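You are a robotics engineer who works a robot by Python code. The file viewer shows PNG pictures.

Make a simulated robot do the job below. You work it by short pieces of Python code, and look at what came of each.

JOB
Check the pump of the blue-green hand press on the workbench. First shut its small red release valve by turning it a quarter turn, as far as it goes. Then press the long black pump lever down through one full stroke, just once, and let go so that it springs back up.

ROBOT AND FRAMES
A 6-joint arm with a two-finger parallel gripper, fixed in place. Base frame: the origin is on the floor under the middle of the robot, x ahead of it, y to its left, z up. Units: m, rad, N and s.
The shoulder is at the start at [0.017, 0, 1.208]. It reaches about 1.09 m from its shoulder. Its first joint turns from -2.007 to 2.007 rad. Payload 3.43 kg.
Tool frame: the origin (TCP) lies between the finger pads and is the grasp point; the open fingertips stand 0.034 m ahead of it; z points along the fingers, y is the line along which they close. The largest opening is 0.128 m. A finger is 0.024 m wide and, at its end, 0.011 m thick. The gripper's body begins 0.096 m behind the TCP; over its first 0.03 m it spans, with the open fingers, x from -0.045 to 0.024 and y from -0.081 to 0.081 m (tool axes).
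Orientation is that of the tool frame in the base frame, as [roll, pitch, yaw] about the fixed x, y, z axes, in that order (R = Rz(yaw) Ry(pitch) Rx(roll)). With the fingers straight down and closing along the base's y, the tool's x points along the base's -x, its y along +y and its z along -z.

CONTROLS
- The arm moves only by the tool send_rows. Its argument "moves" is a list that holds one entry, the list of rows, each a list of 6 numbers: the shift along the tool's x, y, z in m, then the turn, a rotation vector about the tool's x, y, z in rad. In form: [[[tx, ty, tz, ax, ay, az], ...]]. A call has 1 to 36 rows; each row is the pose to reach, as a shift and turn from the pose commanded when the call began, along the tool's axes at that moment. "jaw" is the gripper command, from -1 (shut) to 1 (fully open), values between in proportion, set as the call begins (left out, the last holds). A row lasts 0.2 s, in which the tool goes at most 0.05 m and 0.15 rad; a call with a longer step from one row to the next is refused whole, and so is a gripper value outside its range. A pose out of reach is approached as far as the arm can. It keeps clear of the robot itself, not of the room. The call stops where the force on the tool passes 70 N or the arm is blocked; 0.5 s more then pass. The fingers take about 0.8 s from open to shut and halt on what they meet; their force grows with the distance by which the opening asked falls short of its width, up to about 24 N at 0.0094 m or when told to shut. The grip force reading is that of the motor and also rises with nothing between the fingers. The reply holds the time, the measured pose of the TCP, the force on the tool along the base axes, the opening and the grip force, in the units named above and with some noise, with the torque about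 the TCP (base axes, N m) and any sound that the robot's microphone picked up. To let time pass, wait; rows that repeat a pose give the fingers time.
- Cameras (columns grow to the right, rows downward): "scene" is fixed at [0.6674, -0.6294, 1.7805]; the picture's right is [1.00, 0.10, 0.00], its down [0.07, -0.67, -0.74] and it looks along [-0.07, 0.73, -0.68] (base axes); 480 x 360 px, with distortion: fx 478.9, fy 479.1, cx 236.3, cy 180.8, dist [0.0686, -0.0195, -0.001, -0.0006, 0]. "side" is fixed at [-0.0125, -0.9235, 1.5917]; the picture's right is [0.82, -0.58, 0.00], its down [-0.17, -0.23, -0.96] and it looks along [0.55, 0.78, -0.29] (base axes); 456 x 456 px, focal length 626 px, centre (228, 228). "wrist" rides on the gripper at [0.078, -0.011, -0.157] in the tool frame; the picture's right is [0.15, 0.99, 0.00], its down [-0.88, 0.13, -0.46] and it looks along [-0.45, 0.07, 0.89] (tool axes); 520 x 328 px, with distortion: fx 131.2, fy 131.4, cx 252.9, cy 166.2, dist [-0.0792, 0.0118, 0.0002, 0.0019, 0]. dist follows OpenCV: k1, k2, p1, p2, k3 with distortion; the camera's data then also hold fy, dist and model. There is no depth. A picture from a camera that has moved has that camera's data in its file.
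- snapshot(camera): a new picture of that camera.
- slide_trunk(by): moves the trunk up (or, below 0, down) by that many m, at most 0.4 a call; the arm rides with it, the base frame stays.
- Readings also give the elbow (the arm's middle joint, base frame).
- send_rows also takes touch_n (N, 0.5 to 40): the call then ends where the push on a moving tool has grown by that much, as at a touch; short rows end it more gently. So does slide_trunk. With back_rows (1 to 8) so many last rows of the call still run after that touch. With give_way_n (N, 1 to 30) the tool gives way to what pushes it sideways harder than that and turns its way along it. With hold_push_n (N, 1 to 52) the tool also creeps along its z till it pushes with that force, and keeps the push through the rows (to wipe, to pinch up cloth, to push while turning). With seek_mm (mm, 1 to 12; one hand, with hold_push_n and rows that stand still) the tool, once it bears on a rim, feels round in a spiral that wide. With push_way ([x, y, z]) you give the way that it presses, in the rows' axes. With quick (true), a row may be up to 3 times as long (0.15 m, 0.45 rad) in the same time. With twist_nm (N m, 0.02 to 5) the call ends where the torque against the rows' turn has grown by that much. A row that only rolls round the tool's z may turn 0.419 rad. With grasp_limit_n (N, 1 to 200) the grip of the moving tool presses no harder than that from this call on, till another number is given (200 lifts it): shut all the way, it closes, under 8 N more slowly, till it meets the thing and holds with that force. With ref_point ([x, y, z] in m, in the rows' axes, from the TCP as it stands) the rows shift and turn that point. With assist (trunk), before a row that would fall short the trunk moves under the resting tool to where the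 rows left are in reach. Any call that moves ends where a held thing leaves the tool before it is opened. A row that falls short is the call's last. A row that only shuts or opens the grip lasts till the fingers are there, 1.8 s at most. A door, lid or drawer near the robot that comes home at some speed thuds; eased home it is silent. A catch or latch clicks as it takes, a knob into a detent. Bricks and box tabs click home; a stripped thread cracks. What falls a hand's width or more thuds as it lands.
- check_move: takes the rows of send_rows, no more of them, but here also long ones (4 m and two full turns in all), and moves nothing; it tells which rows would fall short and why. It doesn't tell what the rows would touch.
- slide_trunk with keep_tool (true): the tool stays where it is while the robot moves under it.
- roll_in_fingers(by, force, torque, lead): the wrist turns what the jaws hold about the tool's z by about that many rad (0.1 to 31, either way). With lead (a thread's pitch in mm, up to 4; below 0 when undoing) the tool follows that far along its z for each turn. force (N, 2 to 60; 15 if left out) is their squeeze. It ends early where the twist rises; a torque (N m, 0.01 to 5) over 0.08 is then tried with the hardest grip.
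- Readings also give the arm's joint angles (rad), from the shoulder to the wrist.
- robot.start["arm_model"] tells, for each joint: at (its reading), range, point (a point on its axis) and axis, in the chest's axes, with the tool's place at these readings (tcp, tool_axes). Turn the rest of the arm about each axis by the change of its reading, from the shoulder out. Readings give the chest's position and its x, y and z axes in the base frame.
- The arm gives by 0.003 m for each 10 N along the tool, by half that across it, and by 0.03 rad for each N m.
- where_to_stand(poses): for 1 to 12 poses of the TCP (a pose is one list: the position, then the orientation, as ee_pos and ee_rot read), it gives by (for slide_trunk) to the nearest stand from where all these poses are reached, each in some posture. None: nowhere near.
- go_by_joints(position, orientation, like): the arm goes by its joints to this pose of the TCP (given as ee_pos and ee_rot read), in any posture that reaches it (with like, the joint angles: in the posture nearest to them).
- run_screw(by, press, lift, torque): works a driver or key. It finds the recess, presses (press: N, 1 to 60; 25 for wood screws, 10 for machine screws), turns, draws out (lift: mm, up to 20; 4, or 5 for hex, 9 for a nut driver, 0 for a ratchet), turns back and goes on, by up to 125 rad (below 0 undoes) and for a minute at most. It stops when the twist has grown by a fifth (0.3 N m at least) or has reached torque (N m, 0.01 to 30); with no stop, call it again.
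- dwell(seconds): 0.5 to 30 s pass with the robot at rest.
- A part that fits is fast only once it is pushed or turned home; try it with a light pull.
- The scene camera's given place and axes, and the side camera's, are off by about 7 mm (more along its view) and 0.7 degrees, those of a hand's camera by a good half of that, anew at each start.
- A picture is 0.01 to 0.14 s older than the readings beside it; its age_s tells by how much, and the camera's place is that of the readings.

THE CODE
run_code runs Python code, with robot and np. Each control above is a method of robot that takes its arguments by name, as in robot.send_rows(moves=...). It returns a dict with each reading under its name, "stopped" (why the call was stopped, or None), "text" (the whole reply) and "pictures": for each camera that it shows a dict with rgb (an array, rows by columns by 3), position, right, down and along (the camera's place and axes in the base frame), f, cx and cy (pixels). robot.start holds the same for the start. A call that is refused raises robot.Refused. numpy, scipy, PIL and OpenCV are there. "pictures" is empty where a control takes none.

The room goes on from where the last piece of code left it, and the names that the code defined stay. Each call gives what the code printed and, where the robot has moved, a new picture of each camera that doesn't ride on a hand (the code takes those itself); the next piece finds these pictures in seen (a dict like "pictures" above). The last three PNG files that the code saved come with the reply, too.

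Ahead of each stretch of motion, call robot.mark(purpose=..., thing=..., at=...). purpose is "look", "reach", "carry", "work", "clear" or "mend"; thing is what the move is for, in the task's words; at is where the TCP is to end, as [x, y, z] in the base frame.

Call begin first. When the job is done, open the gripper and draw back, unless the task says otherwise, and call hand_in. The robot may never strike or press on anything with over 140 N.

Request:
begin()

```text
The code runs in /workdir/runs/start0.
time_s: 0.0
ee_pos: [0.4404, 0.0098, 1.423]
ee_rot: [-3.141, -0.001, 3.141]
contact_force: [0.4, -1.6, 0.1]
ft_torque: [0.0, 0.02, -0.04]
opening: 0.128
grasp_force: 0.1
joint angles: [-0.023, -0.089, 0.0, 1.651, 0.0, 1.58, 0.023]
elbow: [0.0227, -0.0043, 1.629]
trunk travel left (down, up): [-0.723, 0.067]
chest position: [0.0176, -0.0009, 1.2091]
chest axes: [[1.0, -0.0002, 0.0], [0.0002, 1.0, 0.0], [0.0, 0.0, 1.0]]
at 0 s; pictures: scene, side
```

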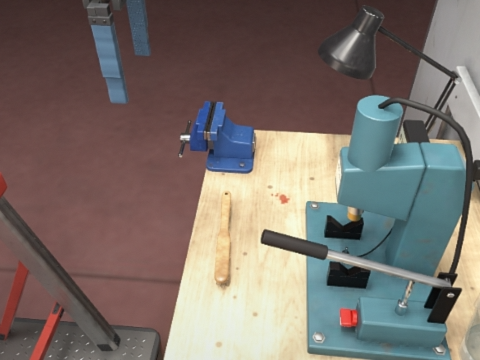

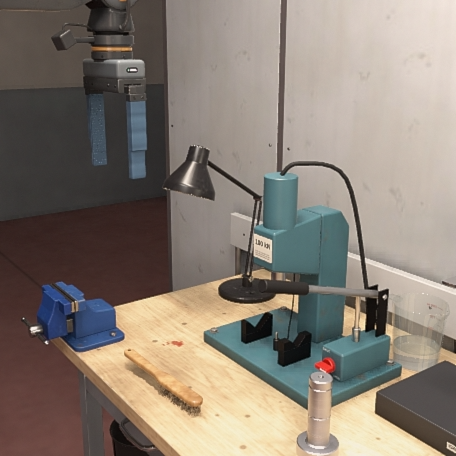

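```python
from PIL import Image
import cv2
print(robot.start.keys())
print(robot.start['arm_model'])
P=robot.start['pictures']
for k,v in P.items():
    print(k,{a:b for a,b in v.items() if a!='rgb'})
w=robot.snapshot(camera='wrist')
print(w['text'])
W0=w['pictures']['wrist']
print({a:b for a,b in W0.items() if a!='rgb'})
def crop(p,box,s,name):
    im=Image.fromarray(p['rgb']).crop(box)
    im=im.resize((im.width*s,im.height*s),Image.BICUBIC); im.save(name)
crop(P['scene'],(240,190,480,360),5,'a.png')
crop(P['side'],(240,250,420,420),6,'b.png')
crop(W0,(0,0,520,328),2,'c.png')
```

```text
dict_keys(['stopped', 'text', 'time_s', 'ee_pos', 'ee_rot', 'contact_force', 'ft_torque', 'opening', 'grasp_force', 'joint angles', 'elbow', 'trunk travel left (down, up)', 'chest position', 'chest axes', 'pictures', 'arm_model'])
{'at': [-0.02217, -0.08954, 0.0, 1.65143, 0.0, 1.57952, 0.02182], 'range': [[-1.95477, 1.95477], [-0.31416, 2.70526], [0.0, 0.0], [0.03491, 2.56563], [-2.86234, 2.86234], [-2.00713, 2.00713], [-3.00197, 3.00197]], 'point': [[0.0, 0.0, -0.0999], [0.0, 0.0, 0.0001], [-0.0112, -0.0003, 0.1256], [0.0034, 0.0, 0.4221], [0.1374, 0.003, 0.4643], [0.4229, 0.0094, 0.4668], [0.4229, 0.0094, 0.3968]], 'axis': [[0.0, 0.0, -1.0], [-0.0222, 0.9998, 0.0], [0.0, 0.0, 0.0], [-0.0222, 0.9998, 0.0], [0.9997, 0.0222, 0.0087], [-0.0222, 0.9998, 0.0], [-0.0001, 0.0, -1.0]], 'slides': [False, False, False, False, False, False, False], 'tcp': [0.4229, 0.0094, 0.2158], 'tool_axes': [[-1.0, -0.0004, 0.0001], [-0.0004, 1.0, 0.0], [-0.0001, 0.0, -1.0]]}
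scene {'position': array([ 0.6674, -0.6294,  1.7805]), 'right': array([0.9952, 0.0974, 0.    ]), 'down': array([ 0.0658, -0.6722, -0.7375]), 'along': array([-0.0719,  0.734 , -0.6754]), 'f': 478.9, 'cx': 236.3, 'cy': 180.8, 'fy': 479.1, 'dist': array([ 0.0686, -0.0195, -0.001 , -0.0006,  0.    ]), 'model': 'radial', 'age_s': 0.1}
wrist {'position': array([ 0.3624, -0.0038,  1.5806]), 'right': array([-1.457e-01,  9.893e-01, -9.000e-04]), 'down': array([0.8803, 0.13  , 0.4562]), 'along': array([ 0.4514,  0.0656, -0.89  ]), 'f': 131.2, 'cx': 252.9, 'cy': 166.2, 'fy': 131.4, 'dist': array([-0.0792,  0.0118,  0.0002,  0.0019,  0.    ]), 'model': 'radial', 'age_s': 0.118}
side {'position': array([-0.0125, -0.9235,  1.5917]), 'right': array([ 0.8155, -0.5788,  0.    ]), 'down': array([-0.1659, -0.2338, -0.958 ]), 'along': array([ 0.5545,  0.7813, -0.2867]), 'f': 626.4, 'cx': 228.0, 'cy': 228.0, 'age_s': 0.098}
taken
{'position': array([ 0.3624, -0.0038,  1.5806]), 'right': array([-1.457e-01,  9.893e-01, -9.000e-04]), 'down': array([0.8803, 0.13  , 0.4562]), 'along': array([ 0.4514,  0.0656, -0.89  ]), 'f': 131.2, 'cx': 252.9, 'cy': 166.2, 'fy': 131.4, 'dist': array([-0.0792,  0.0118,  0.0002,  0.0019,  0.    ]), 'model': 'radial', 'age_s': 0.118}
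at 0 s; pictures: a.png, b.png, c.png
```

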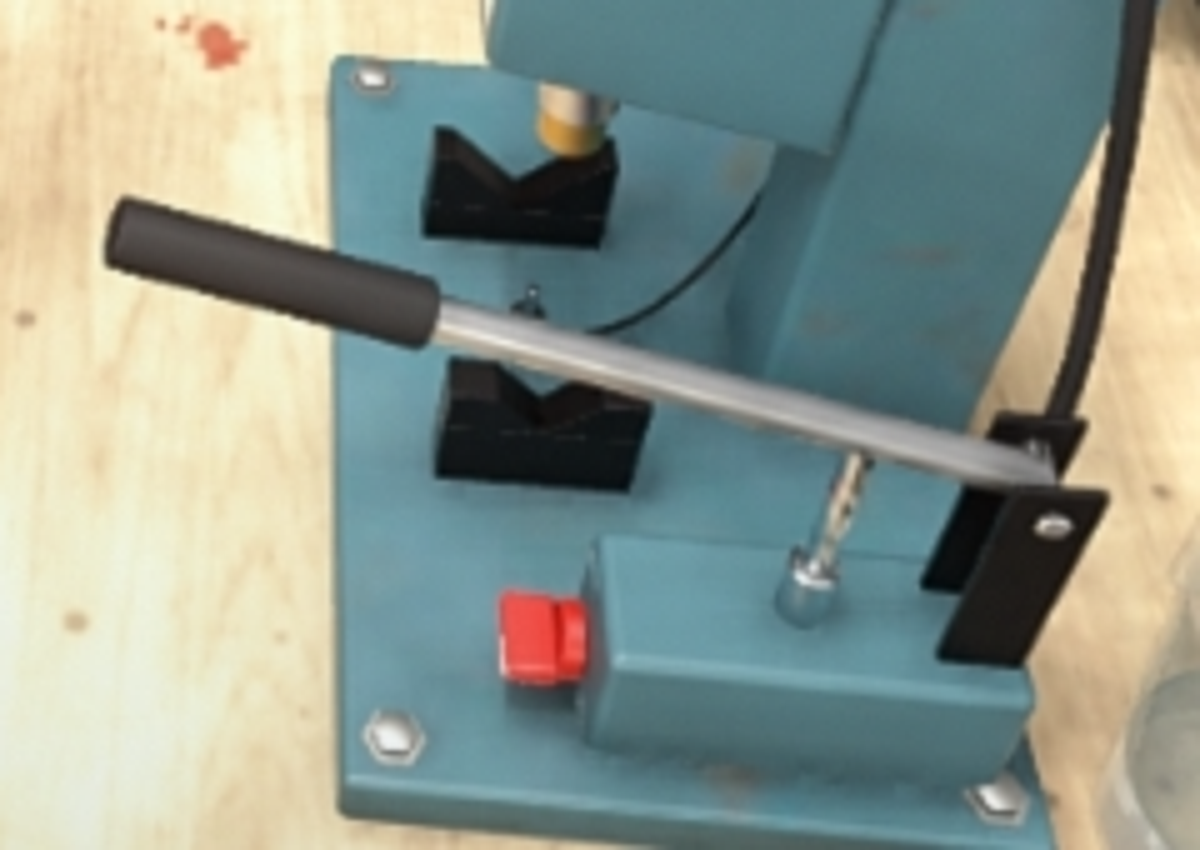

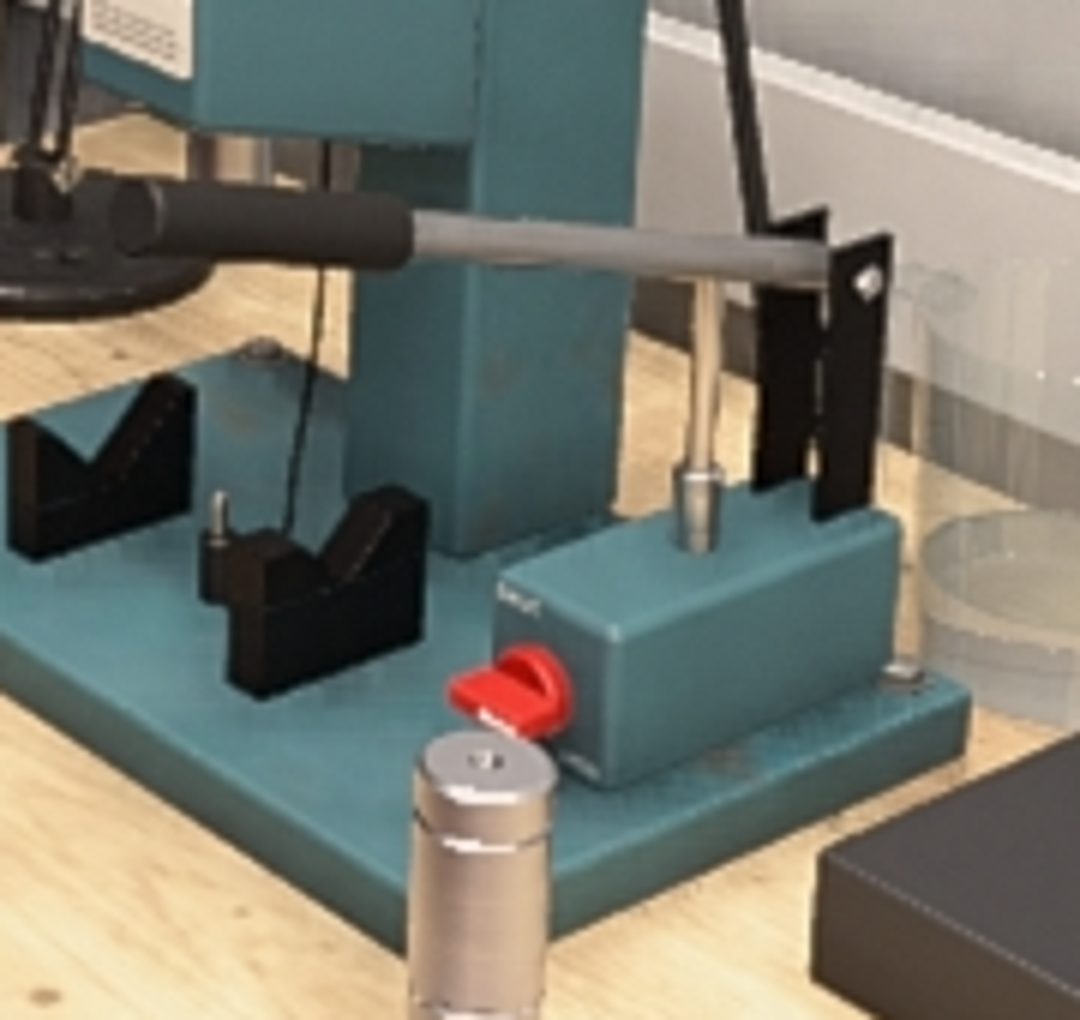

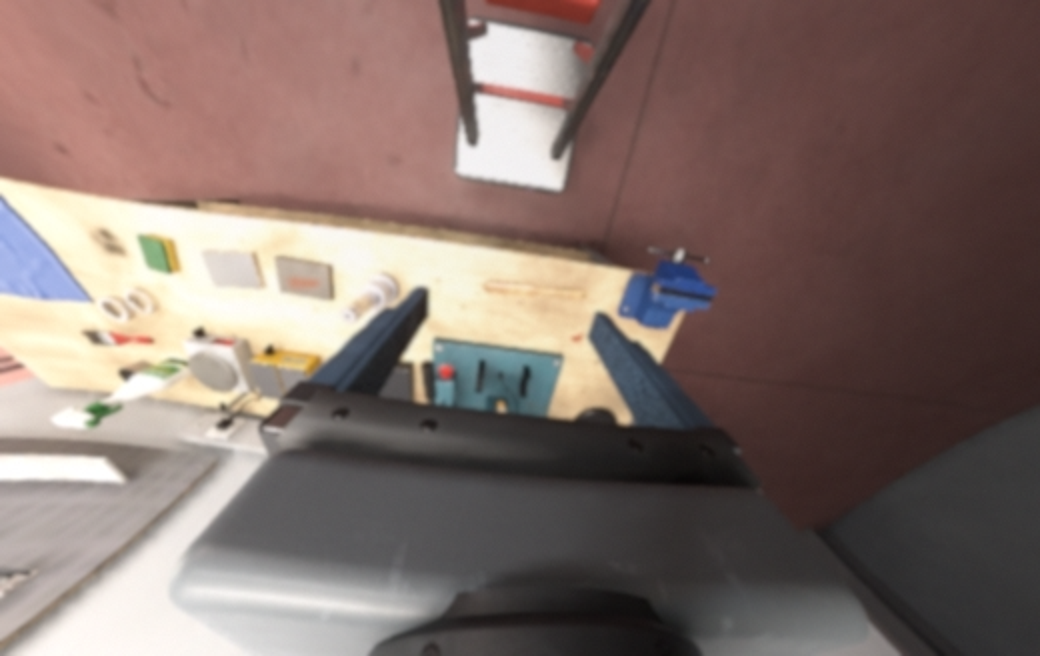

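```python
def avg(cam,n=8):
    ps=[robot.snapshot(camera=cam)['pictures'][cam] for i in range(n)]
    p=dict(ps[-1]); p['rgb']=np.mean([q['rgb'].astype(float) for q in ps],0).round().astype(np.uint8)
    return p
S0=avg('scene'); D0=avg('side')
def crop(p,box,s,name,grid=None):
    im=Image.fromarray(p['rgb']).crop(box)
    im=im.resize((im.width*s,im.height*s),Image.LANCZOS)
    im.save(name)
crop(S0,(325,290,385,345),16,'a.png')
crop(D0,(305,338,360,393),18,'b.png')
crop(D0,(0,200,456,456),3,'c.png')
```

```text
at 0 s; pictures: a.png, b.png, c.png
```

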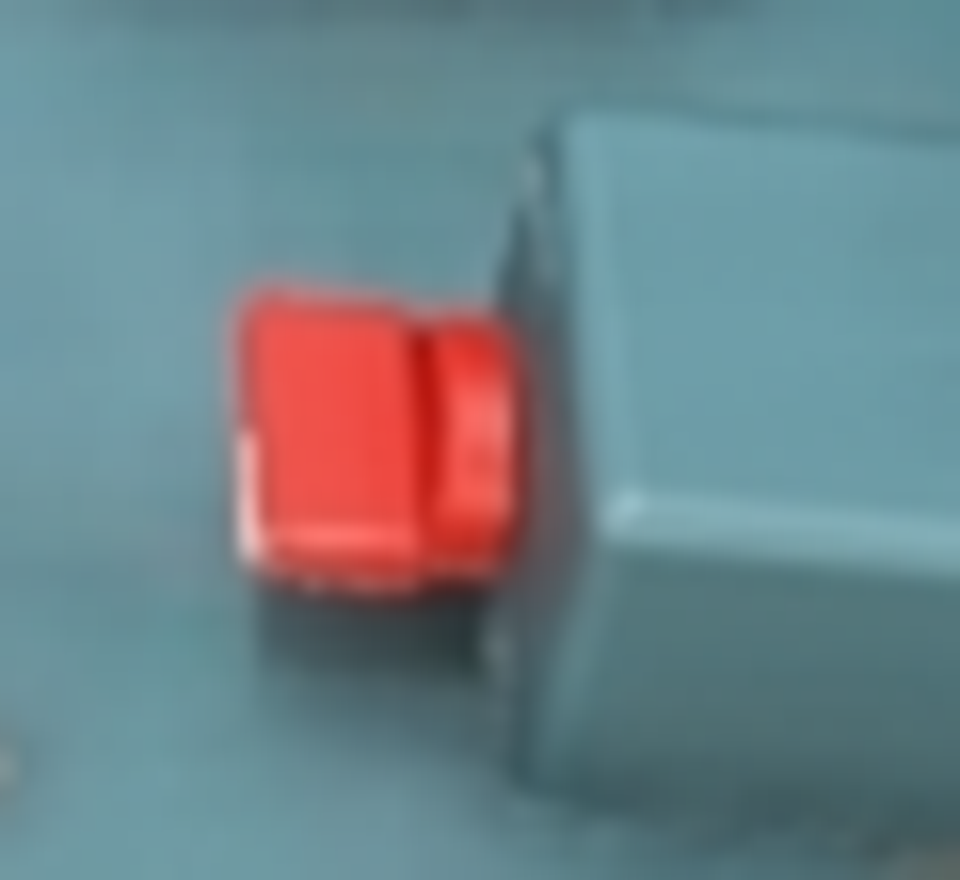

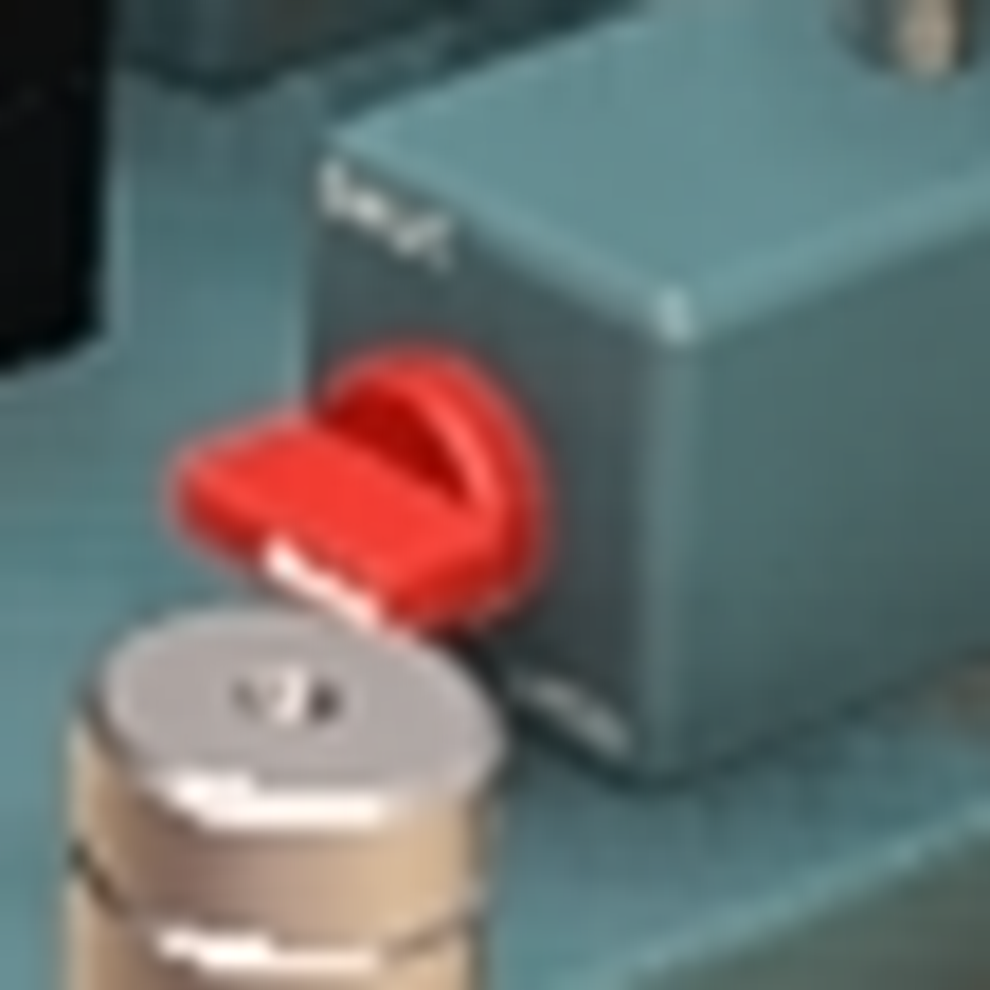

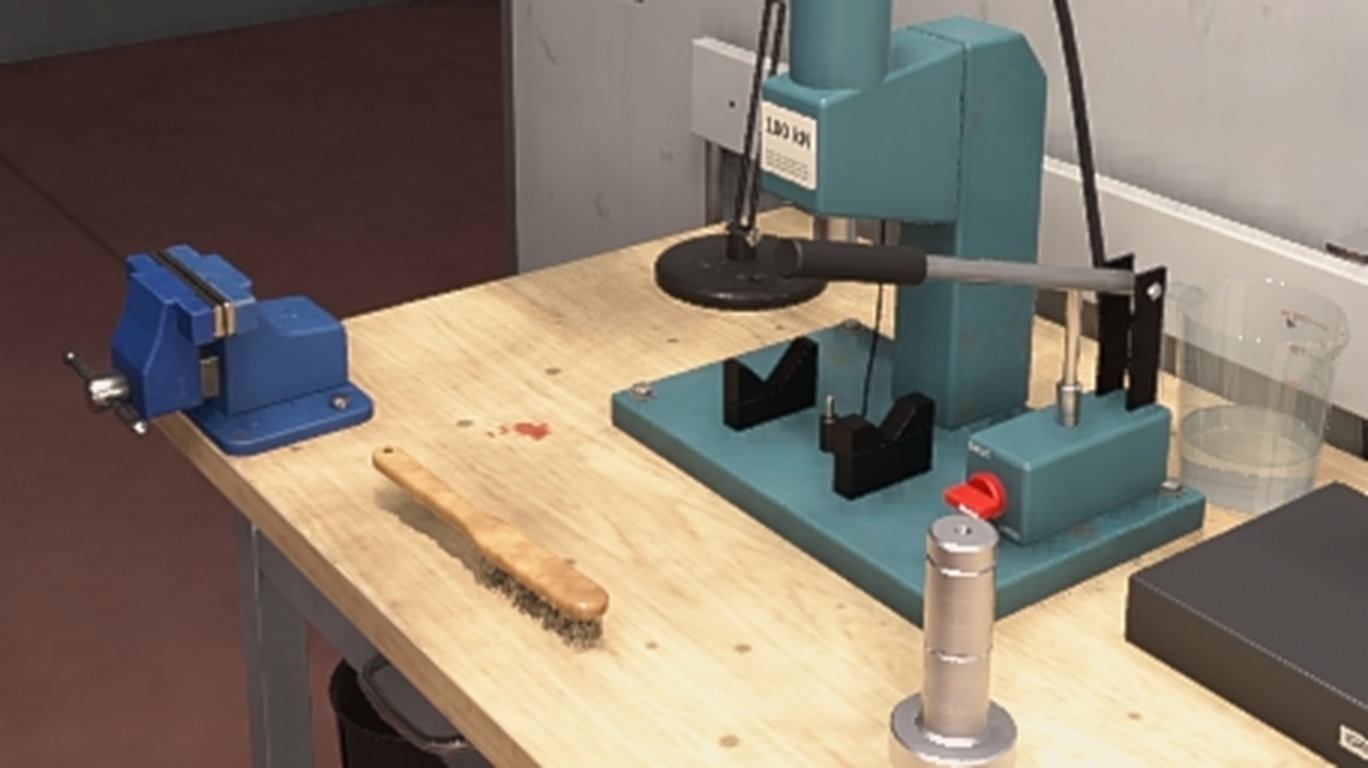

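```python
from scipy.spatial.transform import Rotation as Rot
def ray(p,u,v):
    K=np.array([[p['f'],0,p['cx']],[0,p.get('fy',p['f']),p['cy']],[0,0,1]])
    d=p.get('dist',np.zeros(5))
    x,y=cv2.undistortPointsIter(np.array([[[u,v]]],float),K,np.array(d,float),None,None,(3,100,1e-9))[0,0]
    r=x*p['right']+y*p['down']+p['along']
    return np.array(p['position']),r/np.linalg.norm(r)
def proj(p,X):
    X=np.atleast_2d(X)-p['position']
    c=np.stack([X@p['right'],X@p['down'],X@p['along']],1)
    K=np.array([[p['f'],0,p['cx']],[0,p.get('fy',p['f']),p['cy']],[0,0,1]])
    return cv2.projectPoints(c,np.zeros(3),np.zeros(3),K,np.array(p.get('dist',np.zeros(5)),float))[0][:,0]
def tri(*rs):
    A=np.zeros((3,3));b=np.zeros(3)
    for o,d in rs:
        M=np.eye(3)-np.outer(d,d);A+=M;b+=M@o
    X=np.linalg.solve(A,b)
    return X,[round(float(np.linalg.norm(np.cross(X-o,d))),4) for o,d in rs]
def px(box,s,u,v): return (box[0]+u/s-0.5, box[1]+v/s-0.5)
A5=lambda u,v:px((240,190),5,u,v); B6=lambda u,v:px((240,250),6,u,v)
A16=lambda u,v:px((325,290),16,u,v); B18=lambda u,v:px((305,338),18,u,v)
C3=lambda u,v:px((0,200),3,u,v)
pts={
'pump top front right':(A16(622,510),B18(675,310)),
'pump top front left':(A16(570,115),B18(335,140)),
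'wing front right':(A16(250,555),B18(385,615)),
'wing white inner':(A16(245,435),B18(270,555)),
'wing front left top':(A16(250,298),B18(180,465)),
'pivot bolt':(A5(1052,525),B6(868,281)),
'bolt back right':(A5(997,797),B6(903,668)),
'bolt front left':(A5(371,76),C3(642,388)),
'lever end':(A5(117,232),B6(135,215)),
'grip inner end':(A5(432,315),B6(405,232)),
'plunger collar top':(A5(815,568),B6(700,470)),
'bracket top back right':(A5(1108,492),B6(890,235)),
'V near front bottom':(A5(437,476),B6(260,698)),
'V near back bottom':(A5(630,491),B6(425,638)),
'V far front bottom':(A5(423,236),B6(35,561)),
'pump bottom front right':(A16(530,785),B18(665,780)),
'plate front left top':(A5(335,58),C3(613,396)),
'stain':(A5(218,45),C3(533,430)),
}
for k,(a,b) in pts.items():
    X,e=tri(ray(S0,*a),ray(D0,*b)); print(k,X.round(4),e)
crop(S0,(60,0,180,120),8,'a.png')
crop(D0,(40,0,190,200),5,'b.png')
W0=avg('wrist')
crop(W0,(150,120,370,220),6,'c.png')
```

```text
pump top front right [ 0.8572 -0.1105  0.9671] [0.0032, 0.0032]
pump top front left [ 0.8569 -0.0547  0.9654] [0.0031, 0.0031]
wing front right [ 0.8189 -0.1037  0.9377] [0.0024, 0.0024]
wing white inner [ 0.8193 -0.0854  0.9363] [0.0032, 0.0032]
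wing front left top [ 0.8206 -0.0683  0.94  ] [0.003, 0.003]
pivot bolt [ 0.9894 -0.0999  1.0613] [0.0039, 0.0039]
bolt back right [ 1.0087 -0.115   0.9067] [0.0046, 0.0046]
bolt front left [0.7799 0.2532 0.9049] [0.0016, 0.0016]
lever end [ 0.6592 -0.0871  1.1603] [0.0017, 0.0017]
grip inner end [ 0.7694 -0.0884  1.1298] [0.0008, 0.0008]
plunger collar top [ 0.9264 -0.0826  0.9977] [0.0037, 0.0037]
bracket top back right [ 1.0064 -0.0934  1.0733] [0.0032, 0.0032]
V near front bottom [0.8025 0.0119 0.9035] [0.003, 0.003]
V near back bottom [0.8858 0.0139 0.9016] [0.0027, 0.0027]
V far front bottom [0.8025 0.1508 0.9016] [0.0021, 0.0021]
pump bottom front right [ 0.8562 -0.1135  0.9085] [0.0025, 0.0025]
plate front left top [0.7632 0.2731 0.8952] [0.0005, 0.0005]
stain [0.7032 0.3035 0.869 ] [0.0004, 0.0004]
at 0 s; pictures: a.png, b.png, c.png
```

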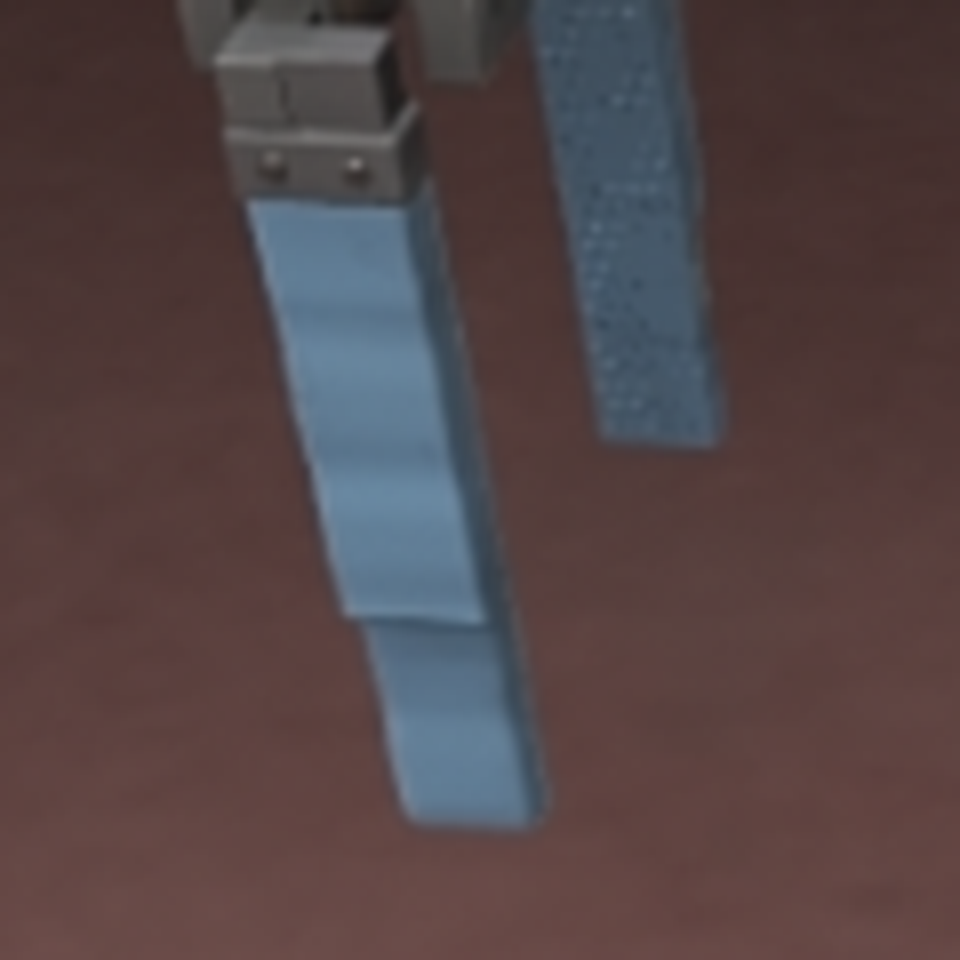

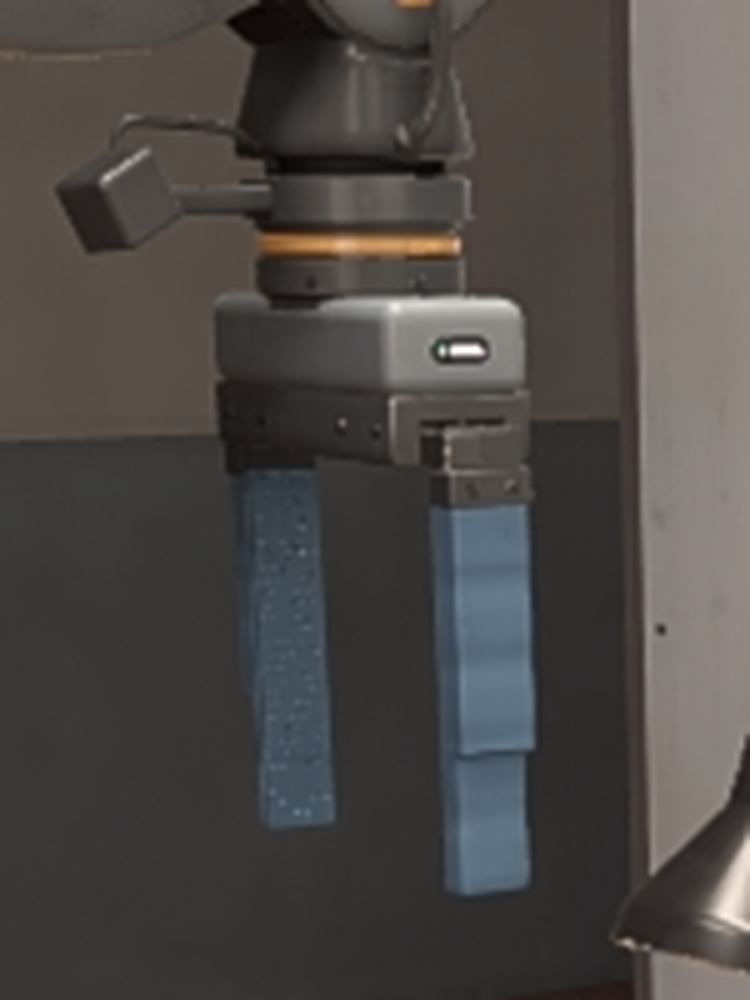

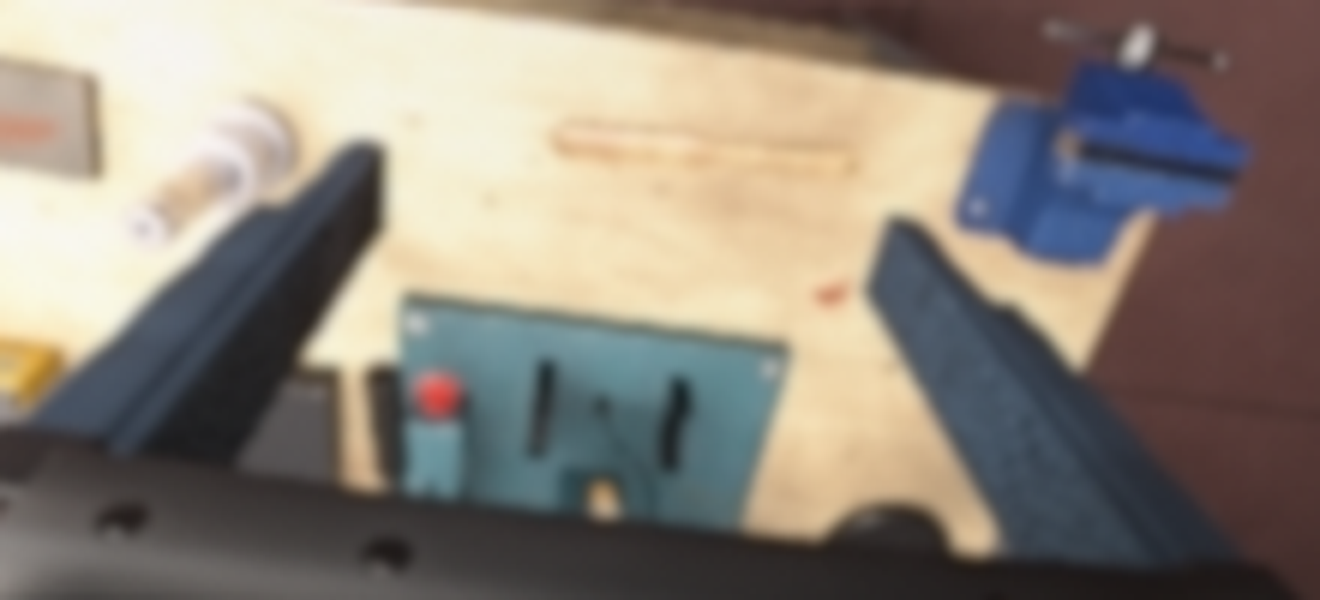

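```python
from scipy.optimize import least_squares
AM=robot.start['arm_model']
def fk(q,chest=None,full=False):
    chest=np.array(robot.start['chest position']) if chest is None else np.array(chest)
    R=np.eye(3);t=np.zeros(3);js=[]
    for i in range(7):
        a=np.array(AM['axis'][i]);p=np.array(AM['point'][i])
        js.append(R@p+t+chest)
        if np.linalg.norm(a)<.5: continue
        Ri=Rot.from_rotvec(a/np.linalg.norm(a)*(q[i]-AM['at'][i])).as_matrix()
        t=t+R@(p-Ri@p);R=R@Ri
    out=(R@np.array(AM['tcp'])+t+chest, R@np.array(AM['tool_axes']).T)
    return out+(js,) if full else out
def ik(p,R,q0,chest=None):
    idx=[0,1,3,4,5,6]
    def f(x):
        q=np.zeros(7);q[idx]=x
        pp,RR=fk(q,chest)
        return np.r_[pp-p,0.3*Rot.from_matrix(RR@R.T).as_rotvec()]
    s=least_squares(f,np.array(q0)[idx]);q=np.zeros(7);q[idx]=s.x
    return q,np.abs(s.fun).max()
def pose(r): return np.array(r['ee_pos']),Rot.from_euler('xyz',r['ee_rot']).as_matrix()
p0,R0=pose(robot.start)
print(fk(robot.start['joint angles'])[0],p0)
from PIL import ImageDraw
def overlay(p,box,s,name,segs=(),dots=()):
    im=Image.fromarray(p['rgb']).crop(box); im=im.resize((im.width*s,im.height*s),Image.LANCZOS)
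    d=ImageDraw.Draw(im)
    f=lambda X:[tuple(x) for x in (proj(p,X)+0.5-np.array(box[:2]))*s]
    for a,b in segs: d.line(f(np.linspace(a,b,6)),fill=(0,255,0),width=1)
    for X in dots:
        u,v=f(X)[0]; d.ellipse((u-3,v-3,u+3,v+3),outline=(255,255,0))
    im.save(name)
def boxsegs(lo,hi,p=np.zeros(3),R=np.eye(3)):
    import itertools
    c=[np.array(x) for x in itertools.product(*zip(lo,hi))]
    return [(p+R@a,p+R@b) for i,a in enumerate(c) for b in c[i+1:] if (a!=b).sum()==1]
def hand(p,R,op):
    return boxsegs([-.012,op/2,-.09],[.012,op/2+.011,.034],p,R)+boxsegs([-.012,-op/2-.011,-.09],[.012,-op/2,.034],p,R)+boxsegs([-.045,-.081,-.126],[.024,.081,-.096],p,R)
overlay(S0,(60,0,180,120),8,'a.png',hand(p0,R0,.128))
overlay(D0,(40,0,190,200),5,'b.png',hand(p0,R0,.128),[p0+R0@np.array([.078,-.011,-.157])])
Wc=lambda u,v:px((150,120),6,u,v)
print('shaft top',tri(ray(W0,*Wc(146,227)),ray(D0,*B18(290,697))))
print('valve',tri(ray(W0,*Wc(438,395)),ray(D0,*B18(370,490)),ray(S0,*A16(380,440))))
print('brush end',tri(ray(W0,*Wc(558,140)),ray(D0,*C3(598,605)),ray(S0,222,281)))
```

```text
[0.44057673 0.00885293 1.42485199] [0.4404 0.0098 1.423 ]
shaft top (array([ 0.61291853, -0.29812006,  1.09181727]), [0.0043, 0.0043])
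valve (array([ 0.82364391, -0.10663556,  0.96005045]), [0.0074, 0.0113, 0.0088])
brush end (array([ 0.56907547, -0.02154193,  0.9217133 ]), [0.007, 0.0093, 0.0083])
at 0 s; pictures: a.png, b.png
```

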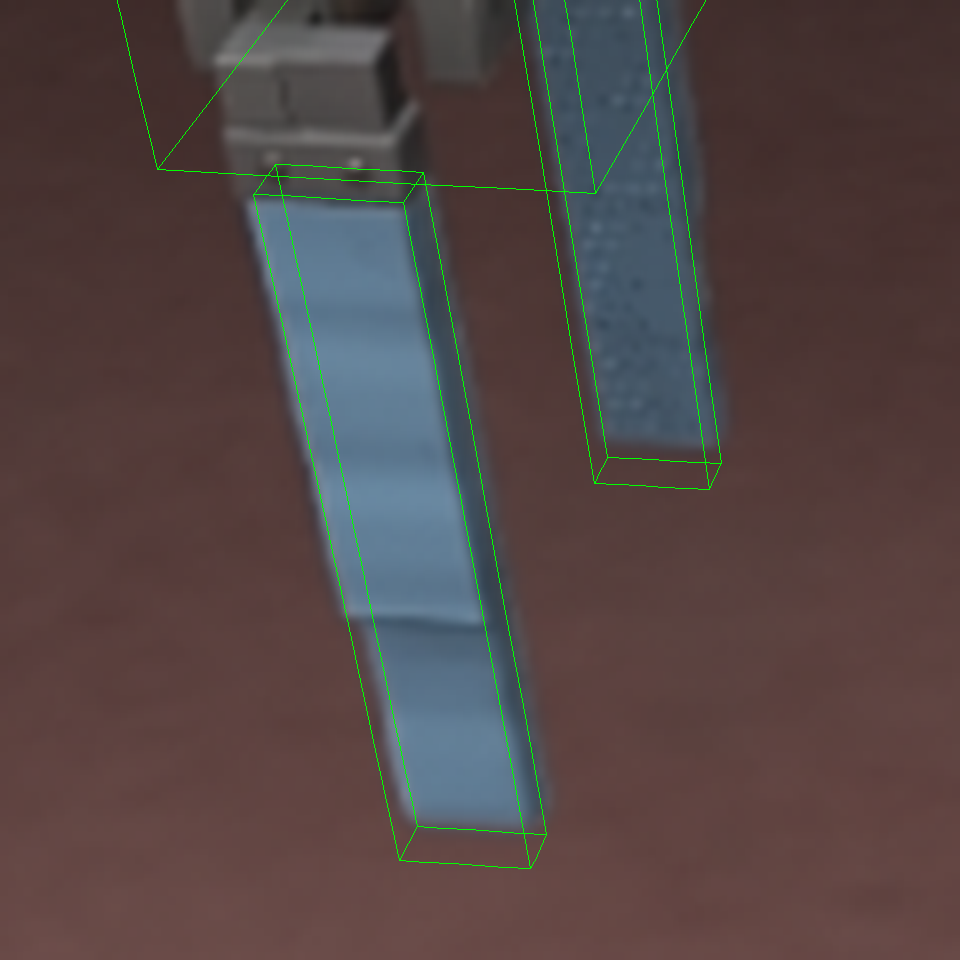

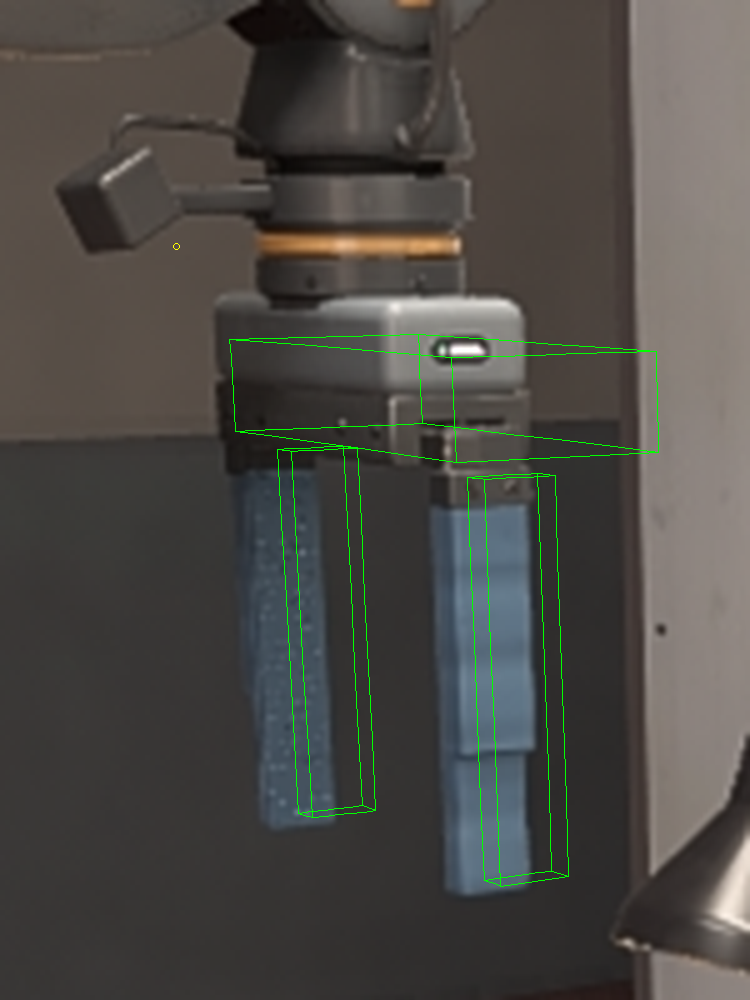

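```python
def adj(p,d):
    B=np.stack([p['right'],p['down'],p['along']],1)
    B2=B@Rot.from_rotvec(d[3:6]).as_matrix()
    q=dict(p);q['position']=p['position']+B@d[:3];q['right'],q['down'],q['along']=B2.T
    return q
known=[]  # (cam idx, pic, X, uv, sigma)
T=lambda p,R,x:p+R@np.array(x)
S8=lambda u,v:px((60,0),8,u,v); D5=lambda u,v:px((40,0),5,u,v)
h=.0115
for x,uv in [((h,-.074,.034),(408,825)),((-h,-.074,.034),(535,830)),((h,.064,.034),(603,442)),((-h,.064,.034),(718,447))]:
    known.append((0,S0,T(p0,R0,x),S8(*uv),1.0))
for x,uv in [((h,-.074,.034),(460,894)),((-h,-.074,.034),(529,888)),((h,.064,.034),(272,828)),((-h,.064,.034),(336,823))]:
    known.append((1,D0,T(p0,R0,x),D5(*uv),1.0))
for x,uv in [((h,-.064,.034),(383,147)),((-h,-.064,.034),(383,228)),((h,.064,.034),(893,217)),((-h,.064,.034),(866,290))]:
    known.append((2,W0,T(p0,R0,x),Wc(*uv),1.0))
obs={k:[(0,S0,a),(1,D0,b)] for k,(a,b) in pts.items() if k not in('grip inner end',)}
obs['stain'].append((2,W0,Wc(830,295)))
obs['bolt front left'].append((2,W0,Wc(769,368)))
obs['bolt front right']=[(0,S0,A5(394,735)),(2,W0,Wc(417,322))]
obs['shaft top']=[(1,D0,B18(290,697)),(2,W0,Wc(146,227))]
obs['plate front left top'].append((2,W0,Wc(790,347)))
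obs['plate front right top']=[(0,S0,A5(343,778)),(2,W0,Wc(405,300))]
obs['vise bolt']=[(0,S0,(242,164)),(1,D0,C3(340,402)),(2,W0,Wc(978,208))]
def ba(verbose=True):
    names=list(obs)
    X0=[tri(*[ray(p,*uv) for c,p,uv in obs[k]])[0] for k in names]
    sig=np.array([[.005,.005,.008,.008,.008,.008]]*2+[[.003,.003,.004,.005,.005,.005]])
    def f(x):
        d=x[:18].reshape(3,6);X=x[18:].reshape(-1,3);r=[(d/sig).ravel()]
        for c,p,Xk,uv,s in known: r.append((proj(adj(p,d[c]),Xk)[0]-uv)/s)
        for k,Xk in zip(names,X):
            for c,p,uv in obs[k]: r.append((proj(adj(p,d[c]),Xk)[0]-uv)/0.6)
        return np.concatenate(r)
    s=least_squares(f,np.r_[np.zeros(18),np.ravel(X0)],loss='soft_l1',f_scale=2,x_scale=0.01)
    d=s.x[:18].reshape(3,6);X=dict(zip(names,s.x[18:].reshape(-1,3)))
    if verbose:
        print(d.round(4),s.cost); print('known res',s.fun[18:18+2*len(known)].round(1))
        for k in names: print(k,X[k].round(4),[np.round(proj(adj(p,d[c]),X[k])[0]-uv,1).tolist() for c,p,uv in obs[k]])
    return d,X
dC,X=ba()
```

```text
[[ 0.002   0.0004  0.0066 -0.0095 -0.0087  0.0088]
 [-0.0002 -0.0006  0.002   0.0025  0.012   0.0024]
 [-0.0019 -0.0024  0.004  -0.0044  0.0021 -0.0013]] 10.954719652291306
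known res [ 0.5 -0.3  0.4 -0.1  0.1  0.1 -0.4  0.1  0.3  0.3 -0.4 -0.3  0.2 -0.1
 -0.3 -0.5  0.7 -0.7  0.4 -0.1 -1.1 -0.5 -0.8  0.2]
pump top front right [ 0.8429 -0.1392  0.9895] [[0.0, 0.0], [-0.0, -0.0]]
pump top front left [ 0.8421 -0.0866  0.9887] [[-0.0, -0.1], [0.1, 0.1]]
wing front right [ 0.8059 -0.1321  0.9607] [[0.1, 0.3], [-0.3, -0.2]]
wing white inner [ 0.8063 -0.1149  0.9597] [[-0.1, -0.1], [0.1, 0.1]]
wing front left top [ 0.8074 -0.0988  0.9635] [[-0.0, -0.1], [0.1, 0.1]]
pivot bolt [ 0.9685 -0.1319  1.0827] [[-0.0, -0.0], [0.0, 0.0]]
bolt back right [ 0.9864 -0.1469  0.9333] [[-0.1, -0.1], [0.2, 0.1]]
bolt front left [0.7661 0.2026 0.9348] [[-0.2, -0.1], [0.2, 0.1], [0.2, 0.2]]
lever end [ 0.6548 -0.1114  1.174 ] [[-0.0, -0.1], [0.1, 0.1]]
plunger collar top [ 0.9086 -0.1143  1.0204] [[-0.0, -0.1], [0.1, 0.1]]
bracket top back right [ 0.9842 -0.1263  1.0948] [[0.1, 0.3], [-0.4, -0.2]]
V near front bottom [ 0.7893 -0.0231  0.9295] [[-0.1, -0.3], [0.2, 0.2]]
V near back bottom [ 0.8683 -0.0232  0.929 ] [[0.0, 0.0], [-0.0, -0.0]]
V far front bottom [0.7884 0.1071 0.9301] [[-0.1, -0.2], [0.2, 0.1]]
pump bottom front right [ 0.8413 -0.1423  0.9328] [[0.1, 0.3], [-0.4, -0.2]]
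plate front left top [0.7498 0.2214 0.9254] [[-0.2, 0.2], [-0.1, -0.0], [0.1, 0.9]]
stain [0.6931 0.2518 0.9   ] [[0.1, 0.0], [-0.0, -0.1], [0.0, -0.2]]
bolt front right [ 0.7683 -0.1421  0.9282] [[-0.0, 0.0], [0.0, 0.1]]
shaft top [ 0.6206 -0.3007  1.0906] [[-0.1, 0.1], [-0.2, 0.4]]
plate front right top [ 0.7496 -0.1566  0.9195] [[0.0, -0.0], [-0.0, -0.1]]
vise bolt [0.5773 0.3589 0.9156] [[0.0, 0.2], [0.1, -0.1], [0.3, -0.2]]
at 0 s; pictures: none, as the robot has not moved
```

```python
def hand2(p,R,op):
    return (boxsegs([-.012,op/2,-.085],[.012,op/2+.011,.034],p,R)+boxsegs([-.012,-op/2-.011,-.085],[.012,-op/2,.034],p,R)
     +boxsegs([-.024,-.068,-.147],[.024,.068,-.096],p,R)+boxsegs([.07,-.025,-.19],[.105,.005,-.155],p,R))
overlay(adj(D0,dC[1]),(40,0,190,200),5,'b.png',hand2(p0,R0,.128),[p0+R0@np.array([.078,-.011,-.157])])
def Rv(tilt,roll,yaw=0):
    # tool z forward (+x), pitched down by tilt; roll 0: tool x down
    B=np.array([[0,0,1],[0,1,0],[-1,0,0]],float)
    return Rot.from_euler('z',yaw).as_matrix()@Rot.from_euler('y',tilt).as_matrix()@B@Rot.from_euler('z',roll).as_matrix()
V=np.array([0.817,-0.114,0.960])
for tilt in (15,):
  for roll in (90,45,0,-90,-135,-175):
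    R=Rv(np.radians(tilt),np.radians(roll)); p=V-R[:,2]*0.026
    q,e=ik(p,R,[0.2,1.1,0,1.6,0,-.9,np.radians(roll)]); print(tilt,roll,R[:,0].round(2),p.round(3),q.round(2),round(e,4))
```

```text
15 90 [-0.  1. -0.] [ 0.792 -0.114  0.967] [ 0.21  0.96  0.    1.85 -0.24 -0.99  1.65] 0.0
15 45 [-0.18  0.71 -0.68] [ 0.792 -0.114  0.967] [ 0.21  0.96  0.    1.85 -0.24 -0.99  0.87] 0.0
15 0 [-0.26  0.   -0.97] [ 0.792 -0.114  0.967] [ 0.21  0.96  0.    1.85 -0.24 -0.99  0.08] 0.0
15 -90 [-0. -1. -0.] [ 0.792 -0.114  0.967] [ 0.21  0.96  0.    1.85 -0.24 -0.99 -1.49] 0.0
15 -135 [ 0.18 -0.71  0.68] [ 0.792 -0.114  0.967] [ 0.21  0.96  0.    1.85 -0.24 -0.99 -2.27] 0.0
15 -175 [ 0.26 -0.09  0.96] [ 0.792 -0.114  0.967] [ 0.21  0.96  0.    1.85 -0.24 -0.99 -2.97] 0.0
at 0 s; pictures: b.png
```

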